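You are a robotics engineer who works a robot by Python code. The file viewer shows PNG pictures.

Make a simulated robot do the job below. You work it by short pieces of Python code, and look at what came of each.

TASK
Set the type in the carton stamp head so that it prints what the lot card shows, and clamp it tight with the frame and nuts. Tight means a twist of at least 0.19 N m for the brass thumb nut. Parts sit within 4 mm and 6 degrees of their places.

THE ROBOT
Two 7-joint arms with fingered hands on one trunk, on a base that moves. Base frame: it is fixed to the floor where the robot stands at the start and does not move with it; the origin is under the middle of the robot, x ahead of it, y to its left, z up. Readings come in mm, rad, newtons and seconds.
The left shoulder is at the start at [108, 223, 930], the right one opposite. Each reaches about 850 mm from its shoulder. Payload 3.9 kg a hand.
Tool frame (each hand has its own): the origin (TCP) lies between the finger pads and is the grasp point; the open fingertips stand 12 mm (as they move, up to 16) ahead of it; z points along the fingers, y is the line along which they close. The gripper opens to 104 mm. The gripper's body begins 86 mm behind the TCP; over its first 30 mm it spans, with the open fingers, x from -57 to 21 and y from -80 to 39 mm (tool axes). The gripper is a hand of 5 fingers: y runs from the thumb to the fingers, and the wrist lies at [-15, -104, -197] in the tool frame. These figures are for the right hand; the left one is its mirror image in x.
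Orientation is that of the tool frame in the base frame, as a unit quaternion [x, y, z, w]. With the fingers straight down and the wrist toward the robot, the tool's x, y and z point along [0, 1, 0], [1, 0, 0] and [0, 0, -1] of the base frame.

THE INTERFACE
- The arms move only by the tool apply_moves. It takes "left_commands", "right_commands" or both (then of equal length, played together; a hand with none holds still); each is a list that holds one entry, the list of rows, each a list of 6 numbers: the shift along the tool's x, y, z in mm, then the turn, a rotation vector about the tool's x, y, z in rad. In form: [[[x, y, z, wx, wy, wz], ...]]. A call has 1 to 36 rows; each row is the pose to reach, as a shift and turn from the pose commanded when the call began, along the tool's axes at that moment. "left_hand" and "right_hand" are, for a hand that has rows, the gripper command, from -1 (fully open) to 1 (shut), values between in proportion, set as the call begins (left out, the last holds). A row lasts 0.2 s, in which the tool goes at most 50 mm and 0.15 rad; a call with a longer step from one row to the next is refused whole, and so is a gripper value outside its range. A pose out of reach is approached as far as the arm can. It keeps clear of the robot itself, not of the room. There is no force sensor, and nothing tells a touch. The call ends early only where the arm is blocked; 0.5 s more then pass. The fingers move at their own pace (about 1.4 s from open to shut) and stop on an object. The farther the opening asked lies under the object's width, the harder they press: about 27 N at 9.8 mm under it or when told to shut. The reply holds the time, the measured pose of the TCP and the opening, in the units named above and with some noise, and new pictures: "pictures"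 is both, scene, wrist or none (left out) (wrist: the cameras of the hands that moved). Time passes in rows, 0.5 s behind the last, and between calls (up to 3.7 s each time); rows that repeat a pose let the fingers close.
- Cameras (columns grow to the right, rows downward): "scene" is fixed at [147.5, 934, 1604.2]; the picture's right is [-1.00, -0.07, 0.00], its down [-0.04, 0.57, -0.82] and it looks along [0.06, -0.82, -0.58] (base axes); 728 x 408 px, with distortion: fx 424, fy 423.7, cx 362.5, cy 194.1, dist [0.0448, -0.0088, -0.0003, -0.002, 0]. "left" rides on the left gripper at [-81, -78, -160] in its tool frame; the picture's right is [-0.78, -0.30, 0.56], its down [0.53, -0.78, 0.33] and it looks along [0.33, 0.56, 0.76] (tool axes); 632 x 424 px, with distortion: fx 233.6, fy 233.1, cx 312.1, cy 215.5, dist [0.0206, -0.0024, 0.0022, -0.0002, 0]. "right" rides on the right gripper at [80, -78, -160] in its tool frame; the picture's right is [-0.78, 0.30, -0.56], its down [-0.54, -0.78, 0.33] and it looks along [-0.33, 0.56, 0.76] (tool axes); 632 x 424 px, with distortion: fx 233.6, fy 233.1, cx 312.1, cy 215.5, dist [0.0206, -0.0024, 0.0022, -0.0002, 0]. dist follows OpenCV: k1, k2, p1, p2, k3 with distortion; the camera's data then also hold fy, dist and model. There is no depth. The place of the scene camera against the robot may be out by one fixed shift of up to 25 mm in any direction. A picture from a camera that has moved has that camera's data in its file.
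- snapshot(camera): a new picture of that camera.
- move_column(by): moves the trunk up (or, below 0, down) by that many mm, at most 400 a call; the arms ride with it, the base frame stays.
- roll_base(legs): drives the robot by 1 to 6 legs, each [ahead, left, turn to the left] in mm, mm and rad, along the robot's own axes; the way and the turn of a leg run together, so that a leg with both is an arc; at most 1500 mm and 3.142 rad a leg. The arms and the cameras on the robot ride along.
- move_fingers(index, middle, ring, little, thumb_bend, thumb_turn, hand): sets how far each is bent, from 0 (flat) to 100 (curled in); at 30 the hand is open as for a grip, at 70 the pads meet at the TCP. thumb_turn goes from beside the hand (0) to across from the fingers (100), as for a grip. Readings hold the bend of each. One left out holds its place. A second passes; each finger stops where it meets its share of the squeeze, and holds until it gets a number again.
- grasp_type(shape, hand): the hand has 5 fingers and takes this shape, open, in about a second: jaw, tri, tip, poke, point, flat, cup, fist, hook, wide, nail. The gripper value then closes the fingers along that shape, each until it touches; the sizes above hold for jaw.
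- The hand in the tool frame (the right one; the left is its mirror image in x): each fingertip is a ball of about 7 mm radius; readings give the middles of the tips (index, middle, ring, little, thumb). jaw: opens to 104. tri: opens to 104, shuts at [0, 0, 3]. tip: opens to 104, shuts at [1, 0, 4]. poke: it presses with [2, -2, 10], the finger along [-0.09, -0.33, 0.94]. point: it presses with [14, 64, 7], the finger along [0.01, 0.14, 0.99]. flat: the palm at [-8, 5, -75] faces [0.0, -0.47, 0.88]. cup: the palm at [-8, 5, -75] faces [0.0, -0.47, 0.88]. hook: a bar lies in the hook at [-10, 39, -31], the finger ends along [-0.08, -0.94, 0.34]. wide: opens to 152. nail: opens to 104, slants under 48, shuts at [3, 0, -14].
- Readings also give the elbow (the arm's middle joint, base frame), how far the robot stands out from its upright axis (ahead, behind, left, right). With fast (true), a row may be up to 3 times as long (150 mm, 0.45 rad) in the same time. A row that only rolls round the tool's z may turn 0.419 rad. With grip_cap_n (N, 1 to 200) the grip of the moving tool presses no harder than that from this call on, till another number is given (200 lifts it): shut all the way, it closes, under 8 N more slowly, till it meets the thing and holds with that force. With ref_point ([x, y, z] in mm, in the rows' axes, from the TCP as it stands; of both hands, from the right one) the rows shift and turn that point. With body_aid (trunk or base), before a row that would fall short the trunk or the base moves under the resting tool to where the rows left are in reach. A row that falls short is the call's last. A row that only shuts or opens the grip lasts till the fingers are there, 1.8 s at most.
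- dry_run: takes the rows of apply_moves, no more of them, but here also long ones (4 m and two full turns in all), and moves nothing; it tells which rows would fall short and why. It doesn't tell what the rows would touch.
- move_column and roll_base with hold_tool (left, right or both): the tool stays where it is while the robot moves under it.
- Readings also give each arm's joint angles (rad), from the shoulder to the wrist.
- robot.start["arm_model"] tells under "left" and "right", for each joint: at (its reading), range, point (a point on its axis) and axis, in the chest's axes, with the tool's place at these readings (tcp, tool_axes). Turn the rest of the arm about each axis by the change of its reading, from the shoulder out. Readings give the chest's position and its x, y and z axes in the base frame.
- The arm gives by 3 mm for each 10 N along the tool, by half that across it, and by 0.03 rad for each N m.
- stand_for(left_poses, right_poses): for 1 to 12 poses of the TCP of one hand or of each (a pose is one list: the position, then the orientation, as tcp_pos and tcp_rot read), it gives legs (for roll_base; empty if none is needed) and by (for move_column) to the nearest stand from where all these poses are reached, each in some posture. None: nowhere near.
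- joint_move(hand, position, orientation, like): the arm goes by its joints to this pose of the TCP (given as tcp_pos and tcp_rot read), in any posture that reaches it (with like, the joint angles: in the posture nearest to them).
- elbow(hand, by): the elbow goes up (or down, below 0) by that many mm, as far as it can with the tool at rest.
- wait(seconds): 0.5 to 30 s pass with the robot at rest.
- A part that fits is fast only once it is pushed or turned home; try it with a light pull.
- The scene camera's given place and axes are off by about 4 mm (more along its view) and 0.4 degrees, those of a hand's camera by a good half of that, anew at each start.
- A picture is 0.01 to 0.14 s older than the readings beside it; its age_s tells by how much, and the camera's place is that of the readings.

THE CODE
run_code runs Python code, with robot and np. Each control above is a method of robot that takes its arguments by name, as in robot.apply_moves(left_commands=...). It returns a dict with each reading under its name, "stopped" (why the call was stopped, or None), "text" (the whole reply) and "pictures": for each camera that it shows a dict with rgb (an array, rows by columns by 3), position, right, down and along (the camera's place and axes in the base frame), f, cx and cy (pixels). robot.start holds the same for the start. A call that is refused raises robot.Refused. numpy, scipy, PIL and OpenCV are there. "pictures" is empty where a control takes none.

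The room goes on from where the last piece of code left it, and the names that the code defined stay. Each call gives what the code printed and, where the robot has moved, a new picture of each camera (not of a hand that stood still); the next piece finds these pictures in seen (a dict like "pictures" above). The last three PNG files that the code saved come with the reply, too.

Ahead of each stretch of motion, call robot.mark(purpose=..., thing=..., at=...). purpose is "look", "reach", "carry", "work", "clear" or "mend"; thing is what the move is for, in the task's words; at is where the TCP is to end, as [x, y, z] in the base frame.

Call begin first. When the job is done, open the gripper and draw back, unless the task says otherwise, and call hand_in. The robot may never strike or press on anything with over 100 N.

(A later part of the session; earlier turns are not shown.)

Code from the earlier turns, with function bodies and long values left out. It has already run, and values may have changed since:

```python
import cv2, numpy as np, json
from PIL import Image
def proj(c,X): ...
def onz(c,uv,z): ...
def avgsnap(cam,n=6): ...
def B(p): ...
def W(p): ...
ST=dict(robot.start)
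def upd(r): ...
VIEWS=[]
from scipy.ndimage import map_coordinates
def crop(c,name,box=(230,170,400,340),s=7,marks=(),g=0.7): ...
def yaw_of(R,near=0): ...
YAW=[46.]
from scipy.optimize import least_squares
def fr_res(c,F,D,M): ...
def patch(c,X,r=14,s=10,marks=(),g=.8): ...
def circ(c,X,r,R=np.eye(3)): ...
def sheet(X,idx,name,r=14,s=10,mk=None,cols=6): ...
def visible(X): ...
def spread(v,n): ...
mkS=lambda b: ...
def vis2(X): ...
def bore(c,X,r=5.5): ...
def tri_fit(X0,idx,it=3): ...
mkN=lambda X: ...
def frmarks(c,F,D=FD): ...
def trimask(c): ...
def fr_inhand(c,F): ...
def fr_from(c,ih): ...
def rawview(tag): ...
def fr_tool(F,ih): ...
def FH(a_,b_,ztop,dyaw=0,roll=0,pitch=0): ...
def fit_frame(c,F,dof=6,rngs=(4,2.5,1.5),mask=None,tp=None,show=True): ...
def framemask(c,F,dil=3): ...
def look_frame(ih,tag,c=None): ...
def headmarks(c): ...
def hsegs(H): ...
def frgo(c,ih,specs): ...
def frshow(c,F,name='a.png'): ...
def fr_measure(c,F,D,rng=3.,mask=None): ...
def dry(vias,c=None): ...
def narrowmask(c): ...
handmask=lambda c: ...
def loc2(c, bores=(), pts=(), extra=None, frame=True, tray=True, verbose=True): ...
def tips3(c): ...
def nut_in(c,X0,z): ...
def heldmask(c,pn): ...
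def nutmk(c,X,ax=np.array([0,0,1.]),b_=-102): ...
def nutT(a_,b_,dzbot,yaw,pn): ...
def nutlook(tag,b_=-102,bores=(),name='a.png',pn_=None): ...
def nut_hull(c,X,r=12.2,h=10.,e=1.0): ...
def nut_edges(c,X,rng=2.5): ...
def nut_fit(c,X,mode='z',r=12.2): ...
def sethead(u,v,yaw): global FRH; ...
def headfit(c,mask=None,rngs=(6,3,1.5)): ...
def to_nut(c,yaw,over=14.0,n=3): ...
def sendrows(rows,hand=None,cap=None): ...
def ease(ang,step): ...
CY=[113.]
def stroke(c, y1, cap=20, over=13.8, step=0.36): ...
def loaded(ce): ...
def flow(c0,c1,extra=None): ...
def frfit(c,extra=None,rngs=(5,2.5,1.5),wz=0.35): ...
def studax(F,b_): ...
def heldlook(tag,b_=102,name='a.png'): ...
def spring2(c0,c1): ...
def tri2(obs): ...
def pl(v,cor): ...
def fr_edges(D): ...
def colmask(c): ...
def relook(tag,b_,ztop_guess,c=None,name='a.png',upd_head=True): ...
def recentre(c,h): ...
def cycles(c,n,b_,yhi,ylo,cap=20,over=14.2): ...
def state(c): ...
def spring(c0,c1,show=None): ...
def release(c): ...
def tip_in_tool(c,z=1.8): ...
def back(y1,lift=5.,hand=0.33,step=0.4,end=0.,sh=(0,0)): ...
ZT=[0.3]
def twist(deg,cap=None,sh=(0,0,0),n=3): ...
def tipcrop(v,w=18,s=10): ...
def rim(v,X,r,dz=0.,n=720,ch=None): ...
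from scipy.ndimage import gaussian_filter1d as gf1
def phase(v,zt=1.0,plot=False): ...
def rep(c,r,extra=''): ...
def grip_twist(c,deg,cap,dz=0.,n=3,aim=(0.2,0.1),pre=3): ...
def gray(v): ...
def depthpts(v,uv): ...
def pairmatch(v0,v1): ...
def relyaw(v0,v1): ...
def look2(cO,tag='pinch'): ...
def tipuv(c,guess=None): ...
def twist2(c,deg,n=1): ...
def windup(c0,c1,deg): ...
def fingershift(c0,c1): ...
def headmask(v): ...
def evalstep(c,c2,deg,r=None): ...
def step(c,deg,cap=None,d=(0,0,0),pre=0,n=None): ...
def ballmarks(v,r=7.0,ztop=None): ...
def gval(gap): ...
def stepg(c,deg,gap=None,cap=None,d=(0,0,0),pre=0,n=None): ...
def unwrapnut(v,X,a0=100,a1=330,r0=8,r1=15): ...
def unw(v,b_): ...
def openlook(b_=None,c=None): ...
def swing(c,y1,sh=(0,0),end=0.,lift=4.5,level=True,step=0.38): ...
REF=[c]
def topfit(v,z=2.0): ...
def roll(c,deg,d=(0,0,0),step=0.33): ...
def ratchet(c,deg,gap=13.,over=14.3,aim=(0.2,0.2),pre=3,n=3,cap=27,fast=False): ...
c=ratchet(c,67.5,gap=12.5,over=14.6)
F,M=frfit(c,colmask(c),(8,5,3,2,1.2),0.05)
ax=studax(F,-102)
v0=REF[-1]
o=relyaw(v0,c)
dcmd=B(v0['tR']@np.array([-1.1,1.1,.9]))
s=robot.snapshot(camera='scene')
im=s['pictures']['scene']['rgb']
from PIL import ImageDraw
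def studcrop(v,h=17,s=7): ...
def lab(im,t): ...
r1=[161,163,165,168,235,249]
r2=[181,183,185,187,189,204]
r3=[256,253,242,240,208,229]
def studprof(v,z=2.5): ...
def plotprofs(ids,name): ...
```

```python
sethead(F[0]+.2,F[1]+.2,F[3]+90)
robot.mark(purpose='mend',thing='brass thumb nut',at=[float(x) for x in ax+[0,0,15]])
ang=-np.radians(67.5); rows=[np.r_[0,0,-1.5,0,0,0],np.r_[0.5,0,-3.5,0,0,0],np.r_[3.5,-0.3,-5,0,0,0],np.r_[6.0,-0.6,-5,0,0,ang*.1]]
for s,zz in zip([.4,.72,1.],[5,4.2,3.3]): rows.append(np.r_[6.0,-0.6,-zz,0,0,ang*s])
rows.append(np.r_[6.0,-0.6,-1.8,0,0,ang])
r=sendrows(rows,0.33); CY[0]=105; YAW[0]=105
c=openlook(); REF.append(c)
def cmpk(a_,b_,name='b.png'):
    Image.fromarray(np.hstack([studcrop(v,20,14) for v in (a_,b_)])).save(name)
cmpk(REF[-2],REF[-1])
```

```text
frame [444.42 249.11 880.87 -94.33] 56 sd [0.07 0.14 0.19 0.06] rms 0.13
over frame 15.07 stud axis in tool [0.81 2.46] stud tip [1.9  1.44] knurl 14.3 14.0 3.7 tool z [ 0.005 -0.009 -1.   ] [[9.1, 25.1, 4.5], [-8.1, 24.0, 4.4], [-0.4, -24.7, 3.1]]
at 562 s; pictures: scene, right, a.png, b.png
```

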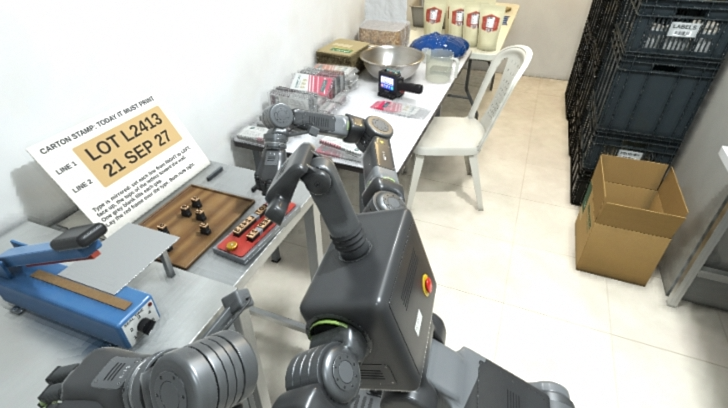

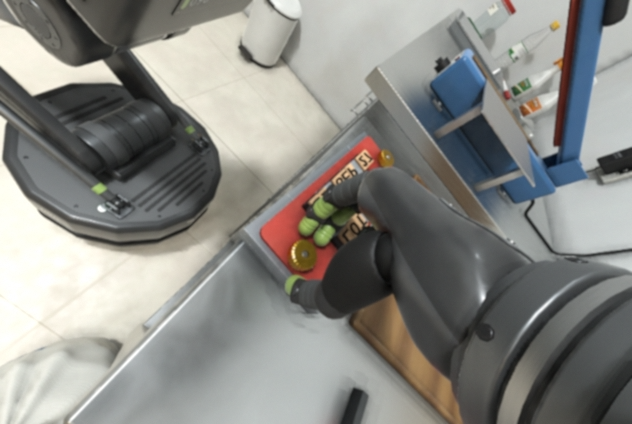

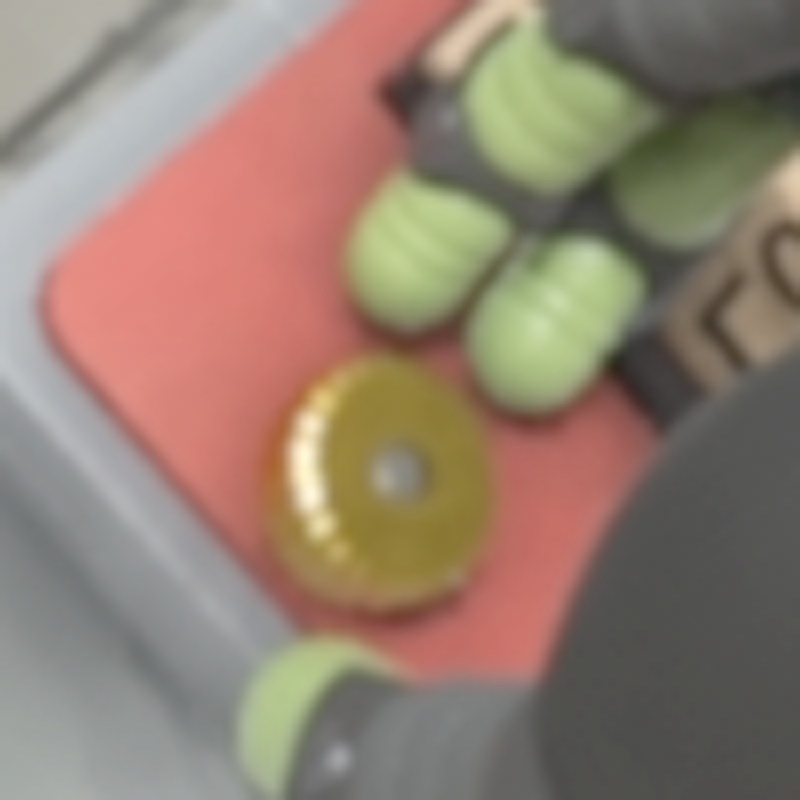

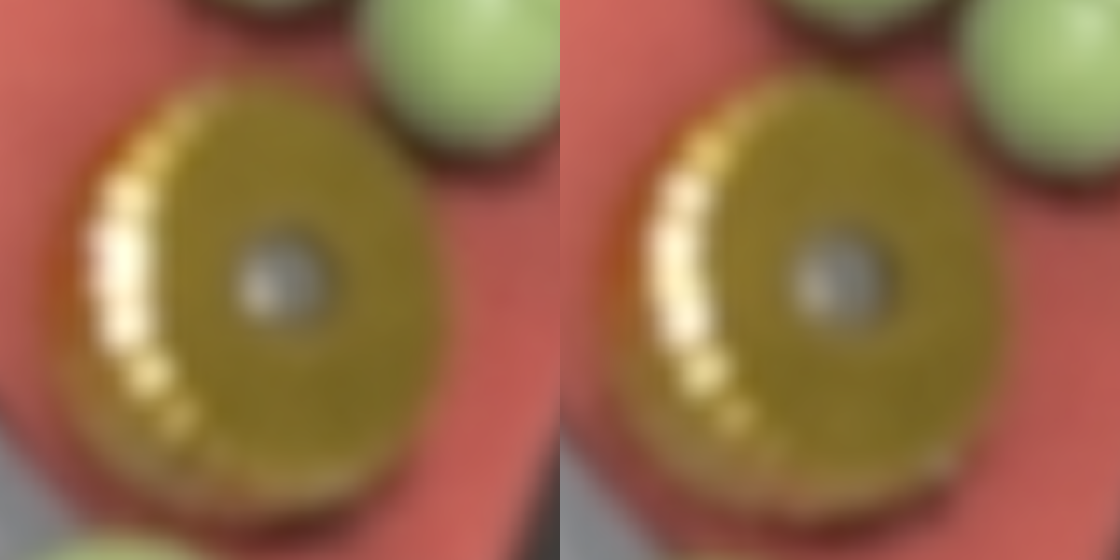

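```python
def polar(v,X,rs,th,dz=0.):
    E=np.array([W(np.array([np.cos(t),np.sin(t),0.])) for t in th]); P=X+[0,0,dz]+rs[:,None,None]*E[None]
    uv=proj(v,P.reshape(-1,3)).reshape(len(rs),len(th),2).astype(np.float32); return cv2.remap(v['rgb'].astype(np.float32),uv[...,0],uv[...,1],cv2.INTER_CUBIC)
def farnut(v,b_,z=10.0):
    F,M=frfit(v,colmask(v),(5,3,2,1.2),0.05); X=studax(F,b_)+[0,0,z]
    # centre the top face on the yellow blob
    a_=v['rgb'].astype(float); uv=proj(v,X).ravel(); g=np.arange(-16,16.01,.25); U,V=np.meshgrid(g,g); P=X+np.array([W(np.array([1.,0,0]))])*U.reshape(-1,1)+np.array([W(np.array([0,1.,0]))])*V.reshape(-1,1)
    q=proj(v,P).astype(np.float32).reshape(len(g),len(g),2); im=cv2.remap(a_.astype(np.float32),q[...,0],q[...,1],cv2.INTER_CUBIC)
    m=((im[...,1]-im[...,2])>35)&(im[...,1]>0.72*im[...,0]); from scipy.ndimage import binary_fill_holes; m=binary_fill_holes(m)
    cx,cy=U[m].mean(),V[m].mean(); print('centre',round(cx,2),round(cy,2),'r',round(np.sqrt(m.sum()/16/np.pi),2)); return X+W(np.array([cx,cy,0.])),im
outs=[]
for i in (251,254):
    sethead(446.6,242.6,-2.9); v=VIEWS[i]; X,im=farnut(v,102); th=np.radians(np.arange(150,360,0.2)); pol=polar(v,X,np.arange(9,17,0.07),th); outs.append(np.clip(pol,0,255).astype(np.uint8))
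    y=pol[25:50,:,2].max(0); y=y-gf1(y,40); w=gf1(pol[25:50,:,2].max(0),40); w=np.clip(w-w.min(),0,None); print(i,[(N,round(abs((y*w*np.exp(-1j*N*th)).sum()/w.sum()),1)) for N in range(16,34)])
sethead(c['F'][0]+.2,c['F'][1]+.2,c['F'][3]+90)
A=np.vstack(outs); 
for a in range(150,360,15): A[:10,(a-150)*5]=(0,0,255); A[115:125,(a-150)*5]=(0,0,255)
Image.fromarray(A).save('a.png')
for i in (161,163,165,168,235,234,249,256,258,179,181,183,185,187,189,204,208,213,220,222,224,228,229,231):
    v=VIEWS[i]
    try: print(i,int(round(yaw_of(v['R'],20))),np.round(phase(v,2.5),1))
    except Exception as e: print(i,e)
```

```text
frame [448.56 241.6  883.22 -92.88] 43 sd [0.07 0.08 0.09 0.03] rms 0.05
centre 0.71 0.19 r 12.02
251 [(16, np.float64(3.3)), (17, np.float64(3.1)), (18, np.float64(4.0)), (19, np.float64(4.7)), (20, np.float64(4.7)), (21, np.float64(3.5)), (22, np.float64(1.4)), (23, np.float64(1.3)), (24, np.float64(3.4)), (25, np.float64(4.6)), (26, np.float64(4.6)), (27, np.float64(3.8)), (28, np.float64(2.7)), (29, np.float64(2.2)), (30, np.float64(2.0)), (31, np.float64(1.7)), (32, np.float64(1.3)), (33, np.float64(1.0))]
frame [447.63 242.53 881.48 -93.4 ] 42 sd [0.07 0.08 0.09 0.04] rms 0.09
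centre 0.27 0.25 r 11.97
254 [(16, np.float64(2.5)), (17, np.float64(2.5)), (18, np.float64(3.2)), (19, np.float64(3.6)), (20, np.float64(3.3)), (21, np.float64(2.0)), (22, np.float64(0.5)), (23, np.float64(1.8)), (24, np.float64(3.4)), (25, np.float64(4.1)), (26, np.float64(3.9)), (27, np.float64(3.1)), (28, np.float64(2.2)), (29, np.float64(2.0)), (30, np.float64(1.9)), (31, np.float64(1.6)), (32, np.float64(1.2)), (33, np.float64(0.9))]
161 113 [0.7 7.8 4.7]
163 113 [ 4.9 11.7  5.6]
165 120 [10.2 10.4  4.1]
168 113 [1.1 7.9 4.6]
235 110 [14.   9.   4.5]
234 110 [ 0.9 10.9  2.3]
249 100 [0.3 4.9 3.9]
256 105 [14.  13.8  4.9]
258 105 [14.4 14.1  3.7]
179 125 [ 2.3 12.2  0.1]
181 125 [ 4.1 14.2  3.7]
183 125 [12.1  6.9  4.3]
185 125 [8.1 3.  4. ]
187 125 [ 1.9 12.   5.3]
189 125 [11.6  6.5  3.9]
204 125 [ 0.6 10.3  4. ]
208 50 [ 0.8 10.7  3.6]
213 27 [4.5 7.4 4.3]
220 52 [9.5 2.5 4. ]
222 47 [7.  4.9 2.5]
224 27 [10.9 13.7  6.6]
228 47 [12.  10.   4.2]
229 47 [10.5  8.6  4.4]
231 25 [11.4  1.6  6.4]
at 562 s; pictures: a.png
```

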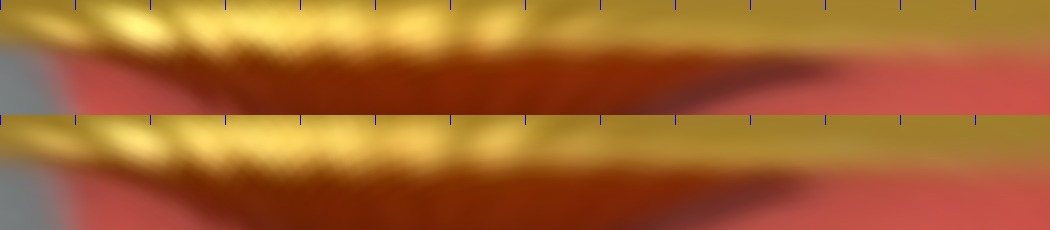

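```python
def nutcentre(v,z=2.5):
    uv=tipuv(v); X=np.array(onz(v,uv,(v['tp']+v['tR']@np.r_[0,0,z])[2])).ravel()
    a_=v['rgb'].astype(float); ch=(a_[...,1]-a_[...,2])/(a_.sum(-1)/3+5); rs=np.arange(8.5,15.5,0.05)
    for rep in range(2):
        cam=v['position']-X; az=np.arctan2(cam[1],cam[0]); pts=[]
        for t in az+np.pi+np.radians(np.arange(-92,93,4)):
            e=np.array([np.cos(t),np.sin(t),0]); q=proj(v,X+rs[:,None]*e); y=map_coordinates(ch,[q[:,1],q[:,0]],order=3)
            if map_coordinates(a_[...,1]-a_[...,0],[q[-30:,1],q[-30:,0]],order=1).max()>3: continue
            hi,lo=y[:10].mean(),y[-12:].mean()
            if hi-lo<0.25 or lo>0.2: continue
            k=np.where(y<(hi+lo)/2)[0][0]; pts.append((t,rs[k]))
        p=np.array(pts); A=np.c_[np.cos(p[:,0]),np.sin(p[:,0])]; s=least_squares(lambda x:A@x-(p[:,1]-12.2),[0,0],loss='soft_l1',f_scale=.15).x; X=X+np.r_[s,0]
    return X
def band(v,hy,a0=90,a1=330,txt=''):
    X=nutcentre(v); th=np.radians(np.arange(a0,a1,0.2)+hy); pol=np.clip(polar(v,X,np.arange(9.5,14.5,0.08),th),0,255).astype(np.uint8)
    for a in range(a0,a1,15): pol[:9,(a-a0)*5]=(0,0,255)
    return lab(pol,txt)
HY={234:-2.9,235:-2.9,240:-2.9,242:-2.3,246:-2.45,249:-2.42,253:-3.0,256:-2.94,258:-4.33,251:-2.88,254:-3.4,257:-3.93,250:-2.5}
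Image.fromarray(np.vstack([band(VIEWS[i],HY[i],txt='%d y%d'%(i,round(yaw_of(VIEWS[i]['R'],50)))) for i in (235,240,242,246,249,250,251,253,254,256,257,258)])).save('a.png')
```

```text
at 562 s; pictures: a.png
```

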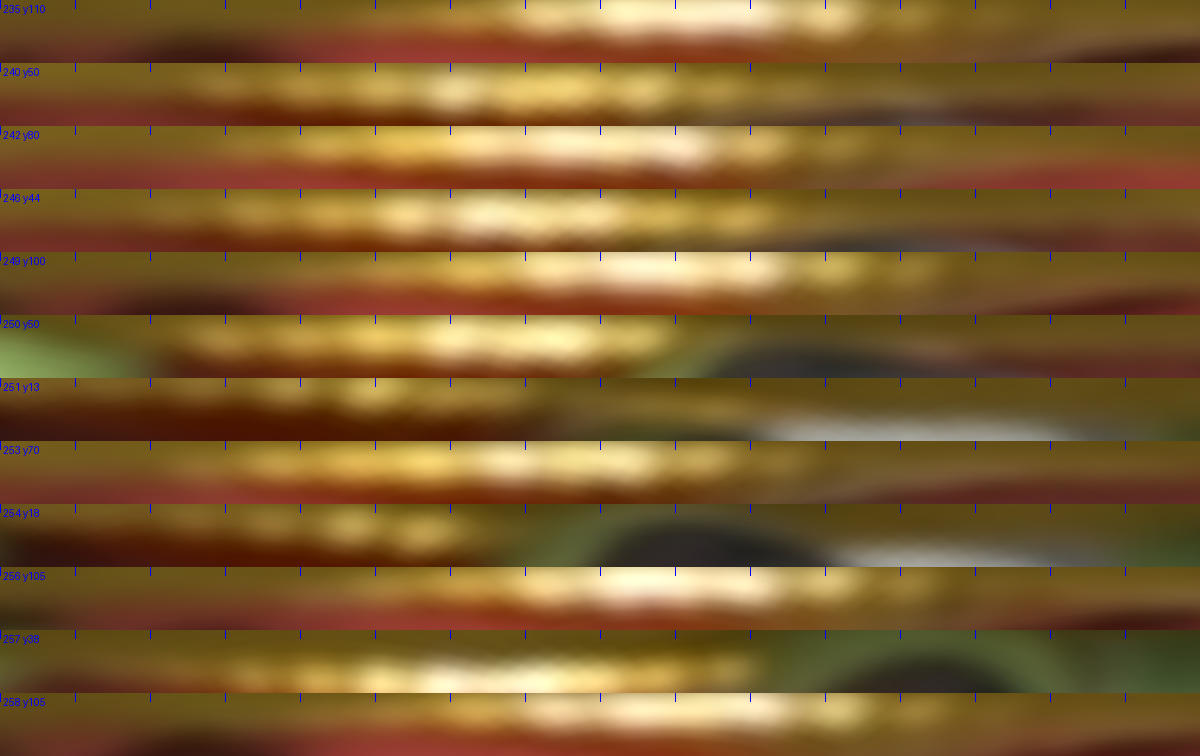

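```python
from scipy.ndimage import gaussian_filter as gf
def topface(v,hy=0.,h=13,st=0.1):
    X=nutcentre(v); g=np.arange(-h,h+.001,st); U,V=np.meshgrid(g,g); a=np.radians(hy); eu=W(np.array([np.cos(a),np.sin(a),0])); ev=W(np.array([-np.sin(a),np.cos(a),0]))
    P=X+ev*(-U).reshape(-1,1)+eu*(-V).reshape(-1,1); q=proj(v,P).astype(np.float32).reshape(len(g),len(g),2)
    im=cv2.remap(v['rgb'].astype(np.float32),q[...,0],q[...,1],cv2.INTER_CUBIC); R_=np.hypot(U,V); m=((R_>5)&(R_<9.6))*1.; L=im[...,:2].mean(-1)
    k=m>0; A=np.c_[np.ones(k.sum()),U[k],V[k],R_[k],R_[k]**2,U[k]*V[k],U[k]**2-V[k]**2]; co=np.linalg.lstsq(A,L[k],rcond=None)[0]; out=np.zeros_like(L); out[k]=(L[k]-A@co)/co[0].clip(1)*0+(L[k]-A@co)/L[k].mean()
    return out
big=dict(c); big['rgb']=avgsnap('right',24)['rgb']
ids=(235,240,242,246,249,253,256,258)
T_=[topface(VIEWS[i],HY[i]) for i in ids]+[topface(big,-4.33)]+[topface(VIEWS[i],-2.9) for i in (161,163,168)]
tiles=[lab(np.repeat(np.clip(128+t*2500,0,255).astype(np.uint8)[...,None],3,-1),str(i)) for t,i in zip(T_,ids+('big',161,163,168))]
Image.fromarray(np.vstack([np.hstack(tiles[k:k+4]) for k in (0,4,8)])).save('a.png')
```

```text
at 562 s; pictures: a.png
```

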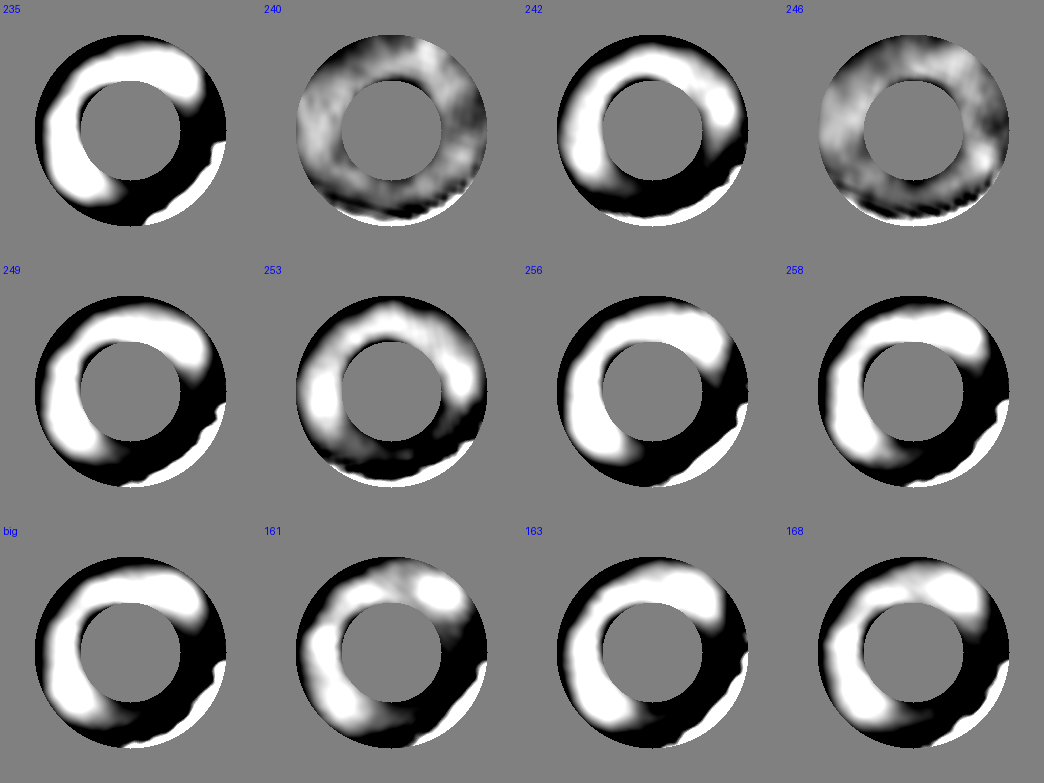

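```python
def topface(v,hy=0.,h=11,st=0.085):
    X=nutcentre(v); g=np.arange(-h,h+.001,st); U,V=np.meshgrid(g,g); a=np.radians(hy); eu=W(np.array([np.cos(a),np.sin(a),0])); ev=W(np.array([-np.sin(a),np.cos(a),0]))
    P=X+ev*(-U).reshape(-1,1)+eu*(-V).reshape(-1,1); q=proj(v,P).astype(np.float32).reshape(len(g),len(g),2)
    im=cv2.remap(v['rgb'].astype(np.float32),q[...,0],q[...,1],cv2.INTER_CUBIC); R_=np.hypot(U,V); L=im[...,:2].mean(-1); md=np.median(L[(R_>5)&(R_<9)])
    return (L-md)/md
T_=[topface(VIEWS[i],HY[i]) for i in ids]+[topface(big,-4.33)]+[topface(VIEWS[i],-2.9) for i in (161,163,168)]
tiles=[lab(np.repeat(np.clip(128+t*1500,0,255).astype(np.uint8)[...,None],3,-1),str(i)) for t,i in zip(T_,ids+('big',161,163,168))]
Image.fromarray(np.vstack([np.hstack(tiles[k:k+4]) for k in (0,4,8)])).save('a.png')
```

```text
at 562 s; pictures: a.png
```

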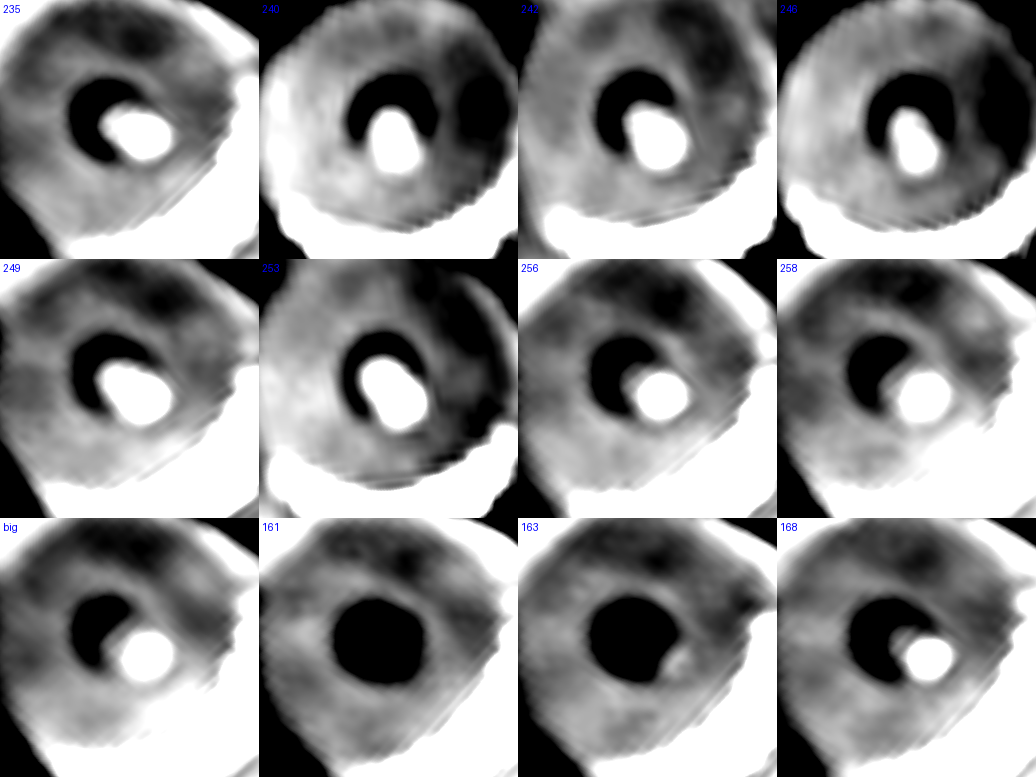

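```python
def nip(c,deg,gap=14.,over=14.4,aim=(-0.2,0.),pre=3,n=2,cap=27,fast=False,d=None):
    if d is None: d=np.r_[c['n_'][:2]-aim,c['over']-over]; d[abs(d)<0.3]=0
    d=np.array(d,float); ang=np.radians(deg); ZT[0]-=d[2]
    rows=[np.r_[d,0,0,0]]*pre+[np.r_[d,0,0,ang*s] for s in np.arange(1,n+1)/n]; kw=dict(fast=True) if fast else {}
    r=upd(robot.apply_moves(right_commands=[[[float(x) for x in q] for q in rows]],right_hand=float(gval(gap)),grip_cap_n=cap,pictures='wrist',**kw)); CY[0]-=deg; YAW[0]=CY[0]
    r2=sendrows([np.zeros(6)],0.33)
    c2=openlook(); e=dict(c2); e['rgb']=r['pictures']['right']['rgb'].astype(c2['rgb'].dtype); e['tips']=np.array(r['right_fingertips']); c2['e']=e; T=e['tips']
    n_=tip_in_tool(e,ZT[0])[1]; print('t',r['time_s'],r2['time_s'],'corr',d.round(1),'closed tips',T[[0,1,4]].tolist(),'nut',n_[:2],'dist',np.hypot(*(T[[0,1,4],:2]-n_[:2]).T).round(1),'age',r['pictures']['right'].get('age_s'))
    spring(e,c2); hy=c2['F'][3]+90
    Image.fromarray(np.vstack([band(c,c['F'][3]+90,txt='before'),band(c2,hy,txt='after')])).save('b.png')
    Image.fromarray(np.hstack([crop(v,None,box=(275,215,335,290),s=8,g=.6) for v in (c,e,c2)])).save('a.png'); return c2
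robot.mark(purpose='work',thing='brass thumb nut',at=[float(x) for x in c['ax']+[0,0,14.5]])
c=nip(c,22.5,gap=15)
```

```text
frame [443.82 249.36 882.37 -94.86] 55 sd [0.09 0.1  0.13 0.06] rms 0.15
over frame 14.99 stud axis in tool [-0.08  3.2 ] stud tip [0.32 1.66] knurl 2.8 10.1 3.8 tool z [ 0.004 -0.006 -1.   ] [[7.1, 26.5, 3.9], [-9.2, 21.9, 3.2], [-0.9, -25.7, 3.8]]
t 563.9 565.5 corr [2.1 1.4 0.7] closed tips [[8.3, 12.9, 4.3], [-9.6, 12.2, 3.4], [-3.5, -14.6, 2.0]] nut [1.51 1.48] dist [13.3 15.4 16.8] age 0.043
n 197 near 8 turn deg (u,v,z) [0.405 0.082 0.006] TCP shift [-1.47  0.28  1.22] sd [0.01 0.01 0.01 0.1  0.1  0.08] mad 0.14 -> twist -0.00 N m
at 566 s; pictures: scene, right, b.png, a.png
```

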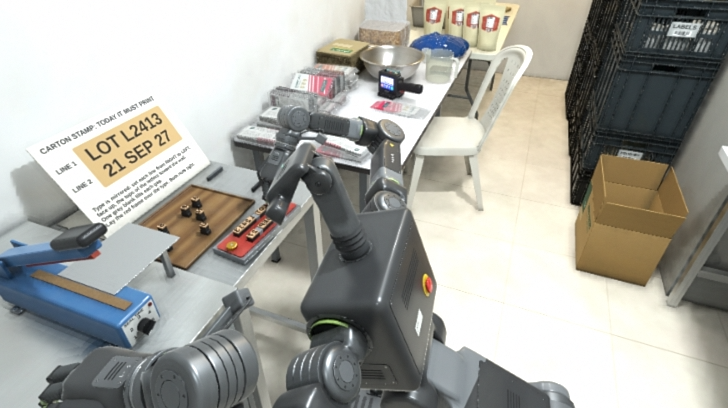

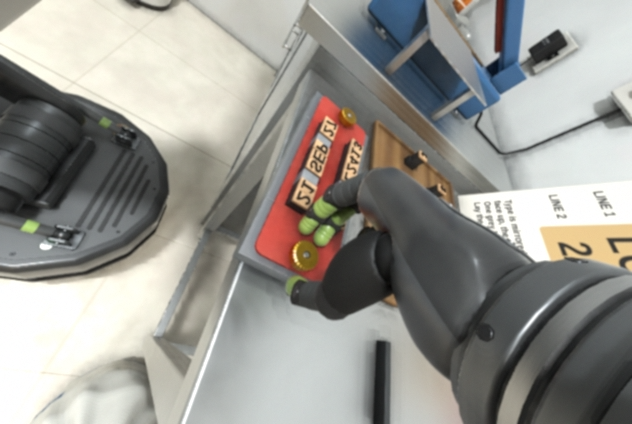

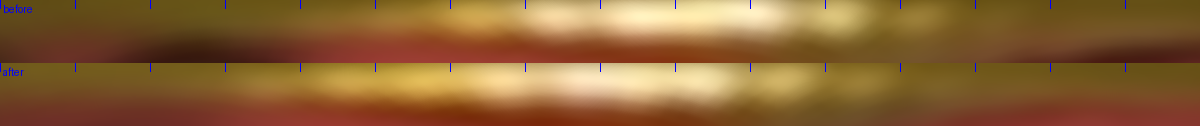

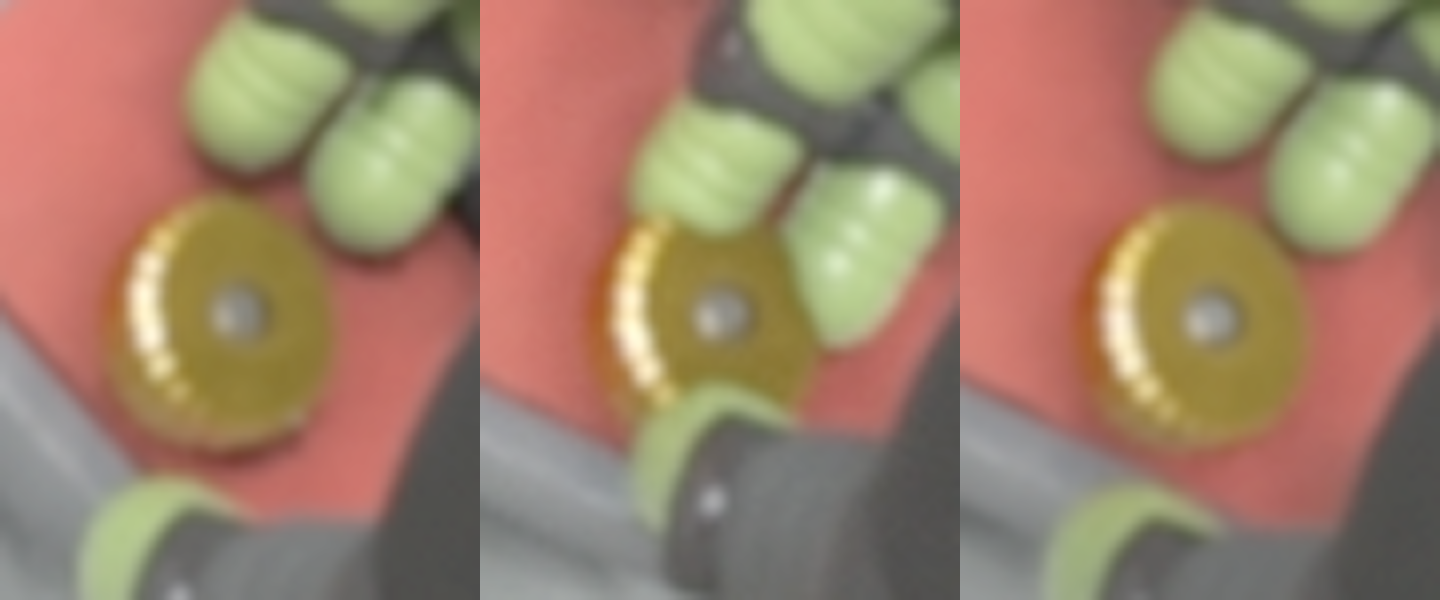

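```python
def band2(v,txt='',a0=60,a1=300,X=None):
    uv=tipuv(v); X=np.array(onz(v,uv,(v['tp']+v['tR']@np.r_[0,0,2.5])[2])).ravel(); th=np.radians(np.arange(a0,a1,0.2)); pol=np.clip(polar(v,X,np.arange(8.5,13.,0.1),th),0,255).astype(np.uint8)
    for a in range(a0,a1,15): pol[:7,(a-a0)*5]=(0,0,255)
    return lab(pol,txt)
L=[(c['e'],'e259'),(c,'259')]+[(VIEWS[i],'%d y%d'%(i,round(yaw_of(VIEWS[i]['R'],20)))) for i in (247,248,206,207,208,209,210,211,212,213,220,221,222,223,224,229,230,231)]
Image.fromarray(np.vstack([band2(v,t) for v,t in L])).save('a.png')
```

```text
at 566 s; pictures: a.png
```

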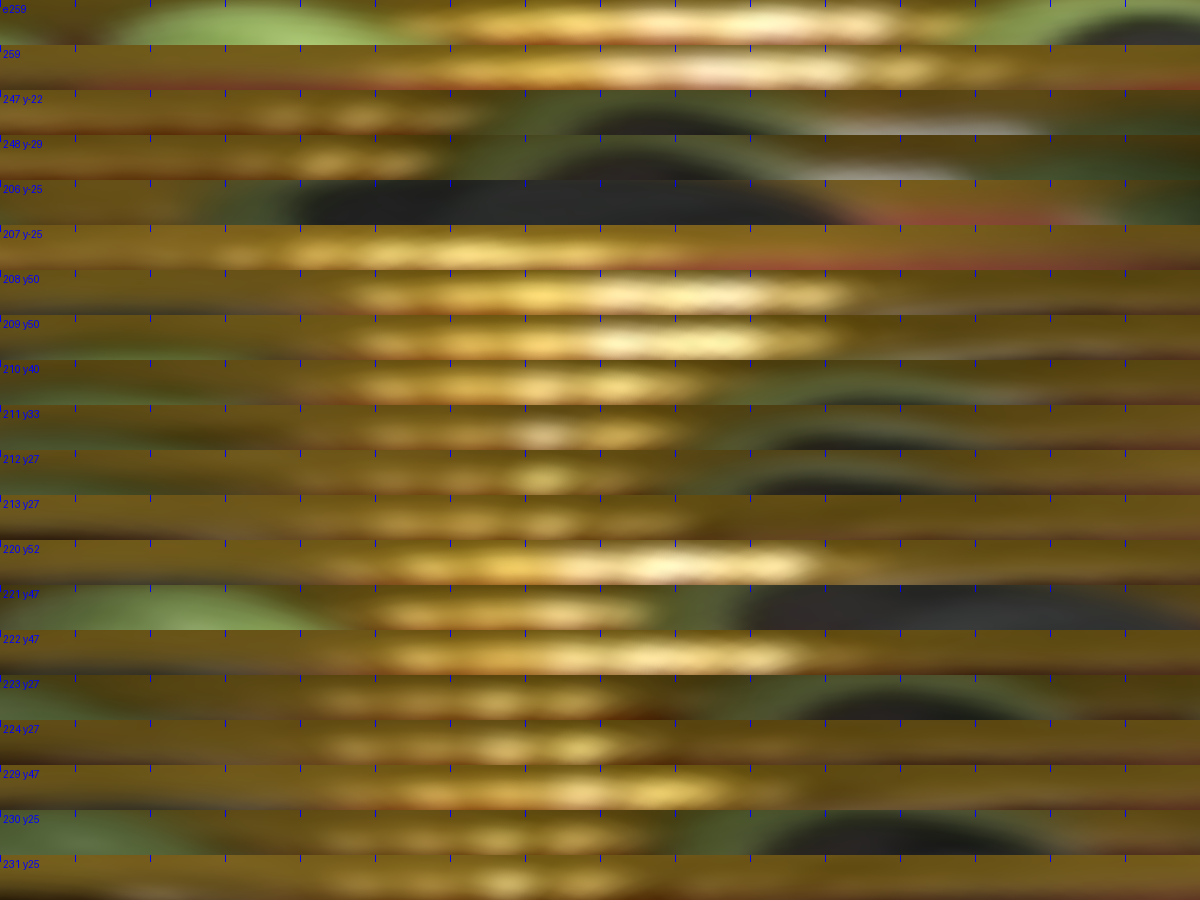

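```python
big=dict(c); big['rgb']=avgsnap('right',16)['rgb']; VIEWS.append(big)
print(len(VIEWS)); plotprofs([242,253,259,260,258,237,238],'a.png')
Image.fromarray(np.hstack([lab(studcrop(VIEWS[i],17,10),str(i)) for i in (242,253,260,208)])).save('b.png')
def studw(v):
    x,P=studprof(v); b=P[2]; k=(abs(x)<6); lo=np.r_[b[(x<-5)&(x>-7)],b[(x>5)&(x<7)]].mean(); g0=P[1][(x>5.5)&(x<7)].mean()
    return round(((b-lo)[k]).sum()*0.1,2),round((g0-P[1][(x>0.5)&(x<5.5)].min())*420)
for i in (161,163,165,168,235,237,238,240,242,246,249,250,251,253,254,256,257,258,259,260,189,192,198,204,208,213,220,222,224,229,231): print(i,round(yaw_of(VIEWS[i]['R'],20)),studw(VIEWS[i]))
```

```text
261
161 113 (np.float64(1.01), 169)
163 113 (np.float64(1.77), 149)
165 120 (np.float64(1.66), 143)
168 113 (np.float64(4.37), 114)
235 110 (np.float64(5.29), 79)
237 90 (np.float64(5.32), 29)
238 70 (np.float64(5.82), 27)
240 50 (np.float64(4.73), 76)
242 80 (np.float64(5.44), 82)
246 44 (np.float64(4.58), 91)
249 100 (np.float64(6.06), 50)
250 50 (np.float64(5.03), 60)
251 13 (np.float64(3.73), 79)
253 70 (np.float64(6.08), 60)
254 18 (np.float64(3.76), 66)
256 105 (np.float64(4.76), 65)
257 38 (np.float64(6.56), 22)
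258 105 (np.float64(4.54), 73)
259 83 (np.float64(5.53), 71)
260 83 (np.float64(5.53), 76)
189 125 (np.float64(4.75), 100)
192 20 (np.float64(4.32), 96)
198 45 (np.float64(5.01), 25)
204 125 (np.float64(7.54), 44)
208 50 (np.float64(7.76), 11)
213 27 (np.float64(5.74), 14)
220 52 (np.float64(6.75), 42)
222 47 (np.float64(6.52), 8)
224 27 (np.float64(7.2), 24)
229 47 (np.float64(5.63), 30)
231 25 (np.float64(6.07), 4)
at 566 s; pictures: a.png, b.png
```

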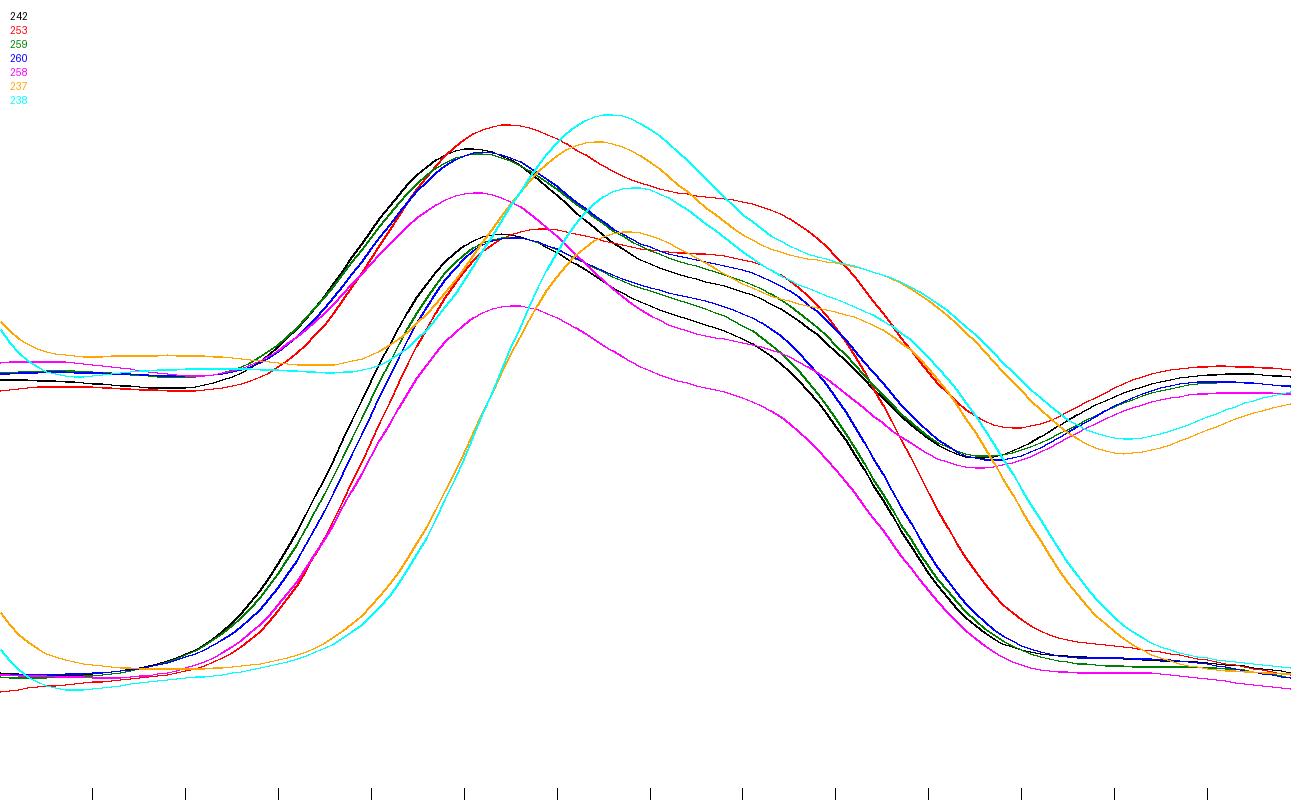

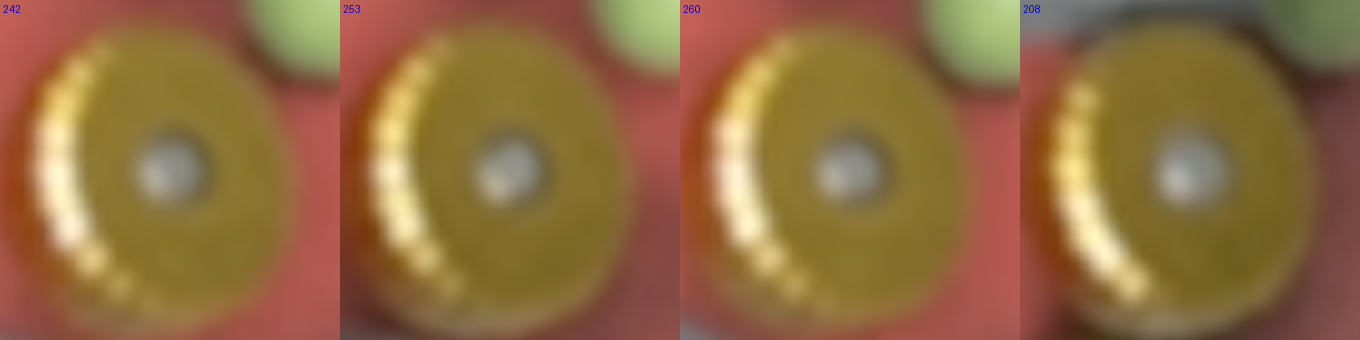

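```python
e=c['e']
for v in (e,c):
    F,M=frfit(v,colmask(v),(2,1.2),0.02); axx=studax(F,-102); uv=tipuv(v); X=np.array(onz(v,uv,F[2]+12.2)).ravel(); print('over %.2f'%(v['tp'][2]-F[2]),'tip off axis',B(X-axx)[:2].round(2),studw(v))
L=[(VIEWS[i],str(i)) for i in (235,236,237,238,239,240,242,243,244,245,246,247,248,249,250,251,253,254,255,256,257,258)]+[(e,'e259'),(c,'259')]
T_=[lab(studcrop(v,9,10),t) for v,t in L]
Image.fromarray(np.vstack([np.hstack(T_[k:k+8]) for k in (0,8,16)])).save('a.png')
L=[(VIEWS[i],str(i)) for i in (189,192,193,194,195,196,197,198,199,200,201,202,203,204,205,207,208,210,212,213,221,222,230,231)]
T_=[lab(studcrop(v,9,10),t) for v,t in L]
Image.fromarray(np.vstack([np.hstack(T_[k:k+8]) for k in (0,8,16)])).save('b.png')
```

```text
frame [441.84 248.2  885.34 -94.81] 57 sd [0.09 0.1  0.13 0.06] rms 0.18
over 12.02 tip off axis [-1.53 -1.59] (np.float64(5.67), 40)
frame [443.84 249.36 882.37 -94.85] 51 sd [0.1  0.1  0.13 0.06] rms 0.15
over 14.99 tip off axis [-0.63 -1.45] (np.float64(5.53), 71)
at 566 s; pictures: a.png, b.png
```

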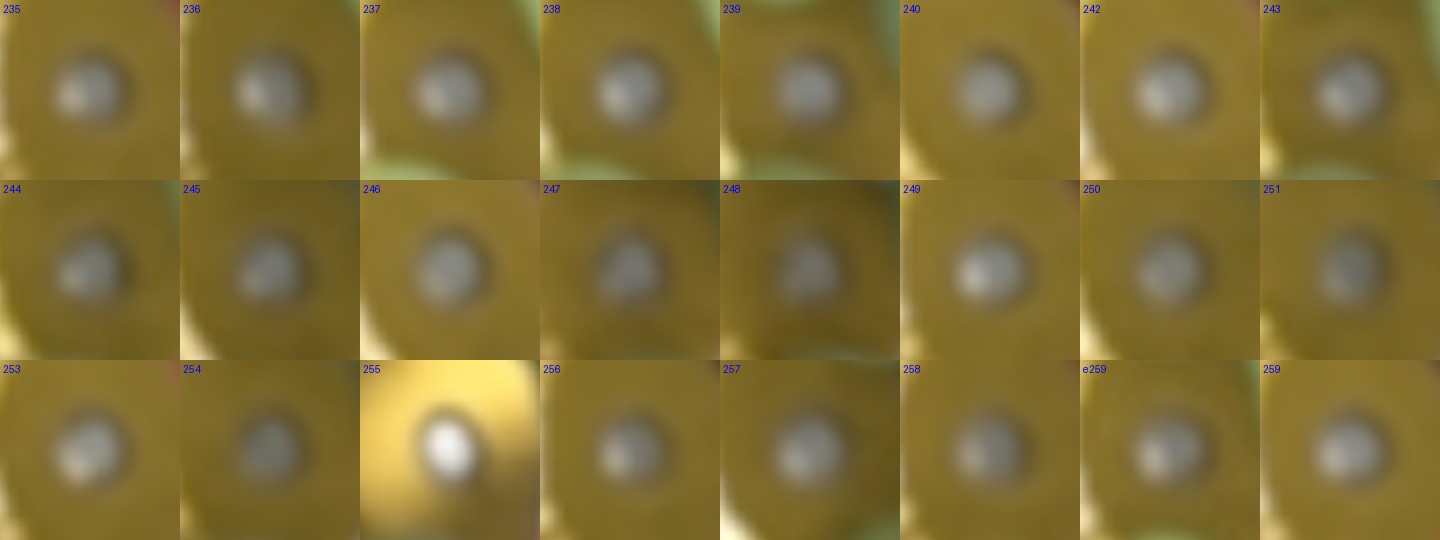

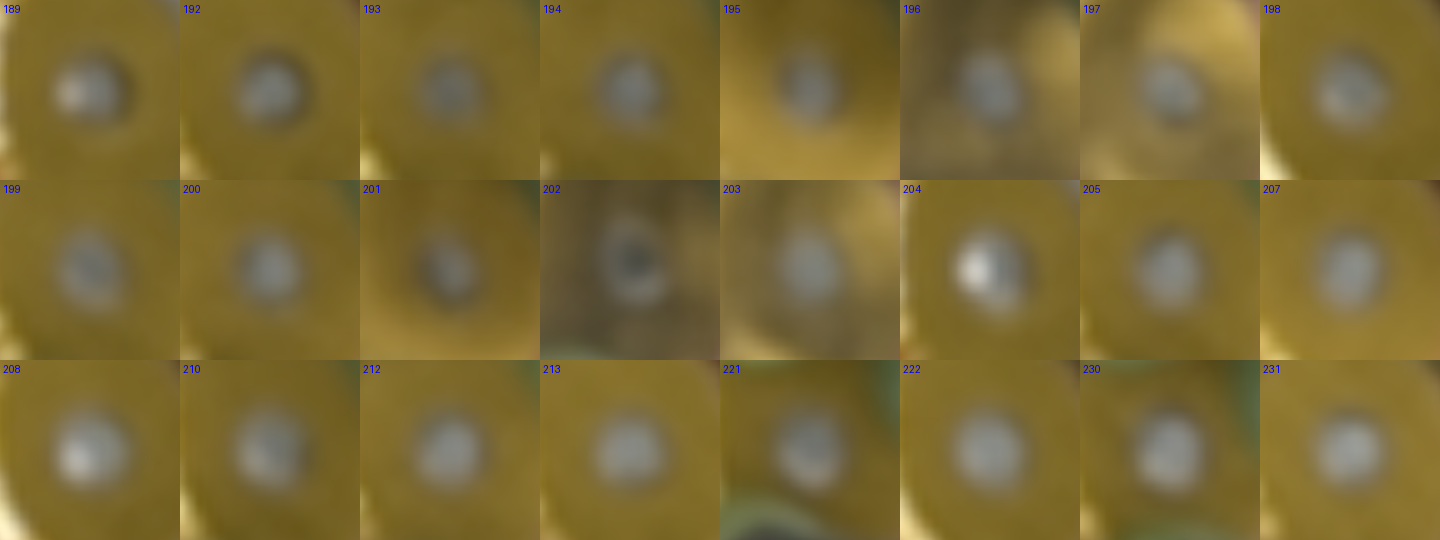

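```python
print(ST['time_s'],CY,c['n_'],c['over'],np.array(ST['right_fingertips'])[[0,1,4]].tolist())
sethead(c['F'][0]+.2,c['F'][1]+.2,c['F'][3]+90)
robot.mark(purpose='work',thing='brass thumb nut',at=[float(x) for x in c['ax']+[0,0,14.4]])
cO=c
c=ratchet(c,75,gap=16.5,over=14.4,aim=(-0.6,0.0),pre=3,n=5)
F,M=frfit(c,colmask(c),(3,2,1.2),0.05); print('over %.2f'%(c['tp'][2]-F[2]),studw(c))
Image.fromarray(np.vstack([band2(cO,'before'),band2(c,'after')])).save('b.png')
```

```text
565.5 [82.5] [0.32 1.66 2.78] 14.990575362713116 [[7.1, 26.5, 3.9], [-9.2, 21.9, 3.2], [-0.9, -25.7, 3.8]]
t 568.3 yaw 7.5 B [435.2 148.  896. ] tips [[8.6, 13.0, 5.0], [-8.9, 13.1, 4.0], [-2.7, -17.5, 3.4]] nut [ 1.7 -0.2] dist [14.9 17.  17.8] | knurl 5.7 amp 5.0 slip 2.8 (stuck: 0.0) | wind +0.01 sum -0.11 lag 0.27 
   corr [0.9 1.7 0.6] span 30.6 gap 12.9 [65.0, 65.0, 99.0, 100.0, 65.0, 100.0] {'age_s': 0.027}
n 211 near 37 turn deg (u,v,z) [0.003 0.082 0.012] TCP shift [ 0.37 -0.59 -0.  ] sd [0.01 0.01 0.01 0.08 0.09 0.05] mad 0.09 -> twist -0.01 N m
frame [444.06 251.44 881.53 -95.07] 40 sd [0.07 0.09 0.1  0.04] rms 0.09
over 14.31 (np.float64(3.19), 92)
at 568 s; pictures: scene, right, a.png, b.png
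```

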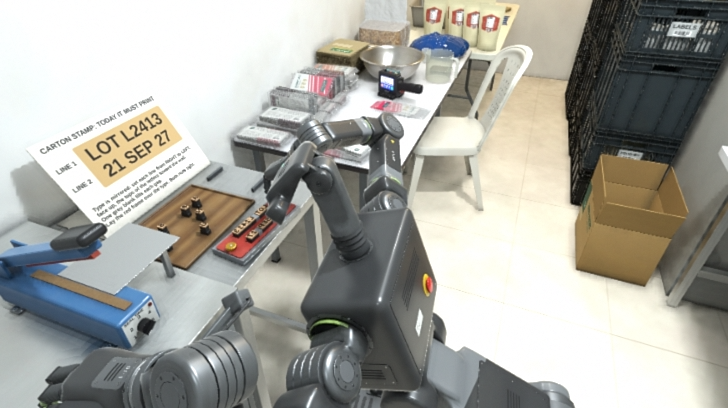

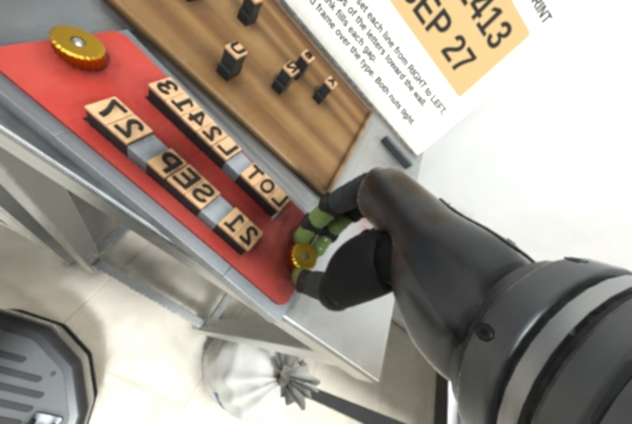

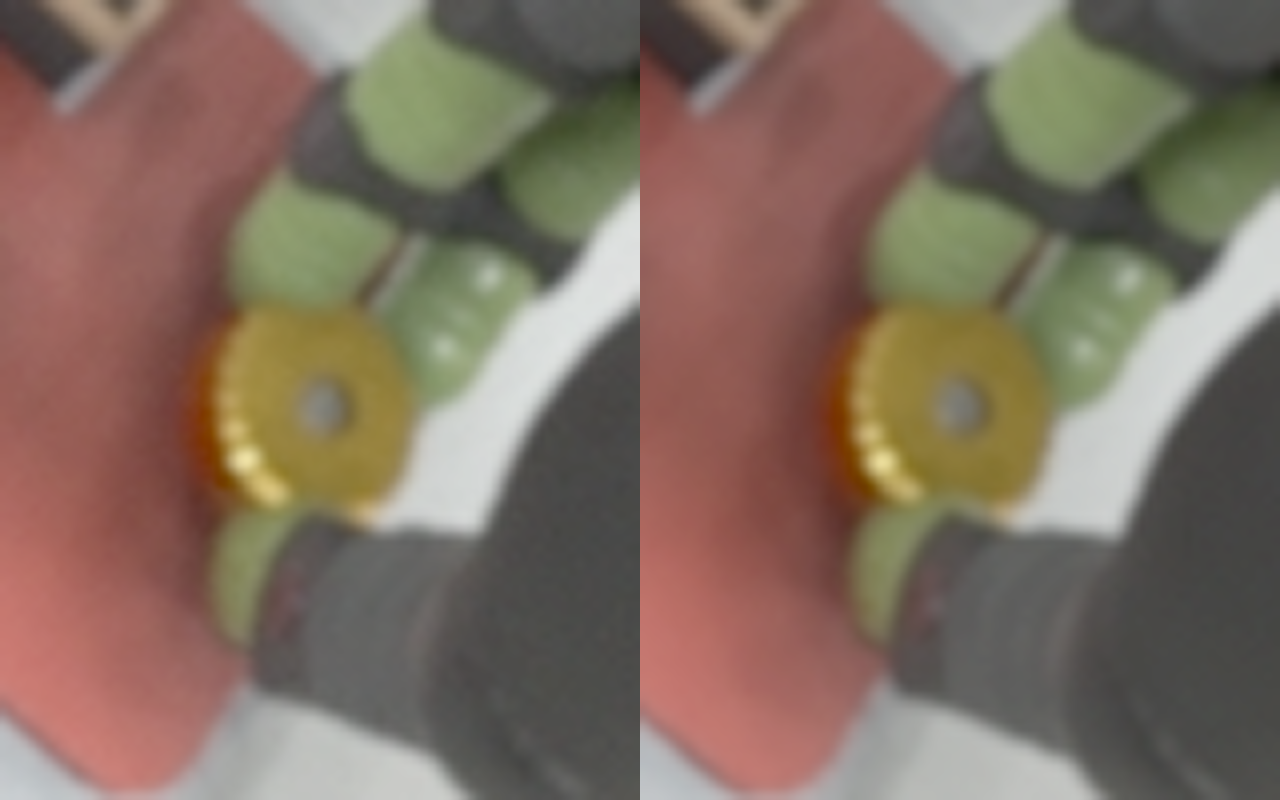

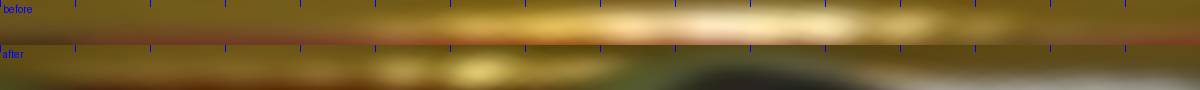

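```python
c0=c; r=sendrows([np.r_[0,0,-2.5,0,0,0]]); c=rawview('pull'); x=spring(c0,c)
F1,M=frfit(c,colmask(c),(3,2,1.2),0.05); print('over %.2f'%(c['tp'][2]-F1[2]),studw(c),c['tips'][[0,1,4]].tolist(),tipuv(c0),tipuv(c))
Image.fromarray(np.hstack([crop(v,None,box=(265,205,345,305),s=8,g=.6) for v in (c0,c)])).save('a.png')
```

```text
n 219 near 38 turn deg (u,v,z) [-0.06  -0.003  0.053] TCP shift [-0.26 -0.46  0.25] sd [0.01 0.01 0.01 0.05 0.06 0.04] mad 0.03 -> twist -0.03 N m
frame [444.49 250.36 881.46 -94.93] 37 sd [0.08 0.1  0.12 0.04] rms 0.09
over 14.76 (np.float64(3.56), 86) [[8.6, 16.3, 4.0], [-9.0, 14.2, 4.6], [-3.4, -19.1, 2.7]] [304.373 255.386] [303.794 254.958]
at 569 s; pictures: scene, right, a.png
```

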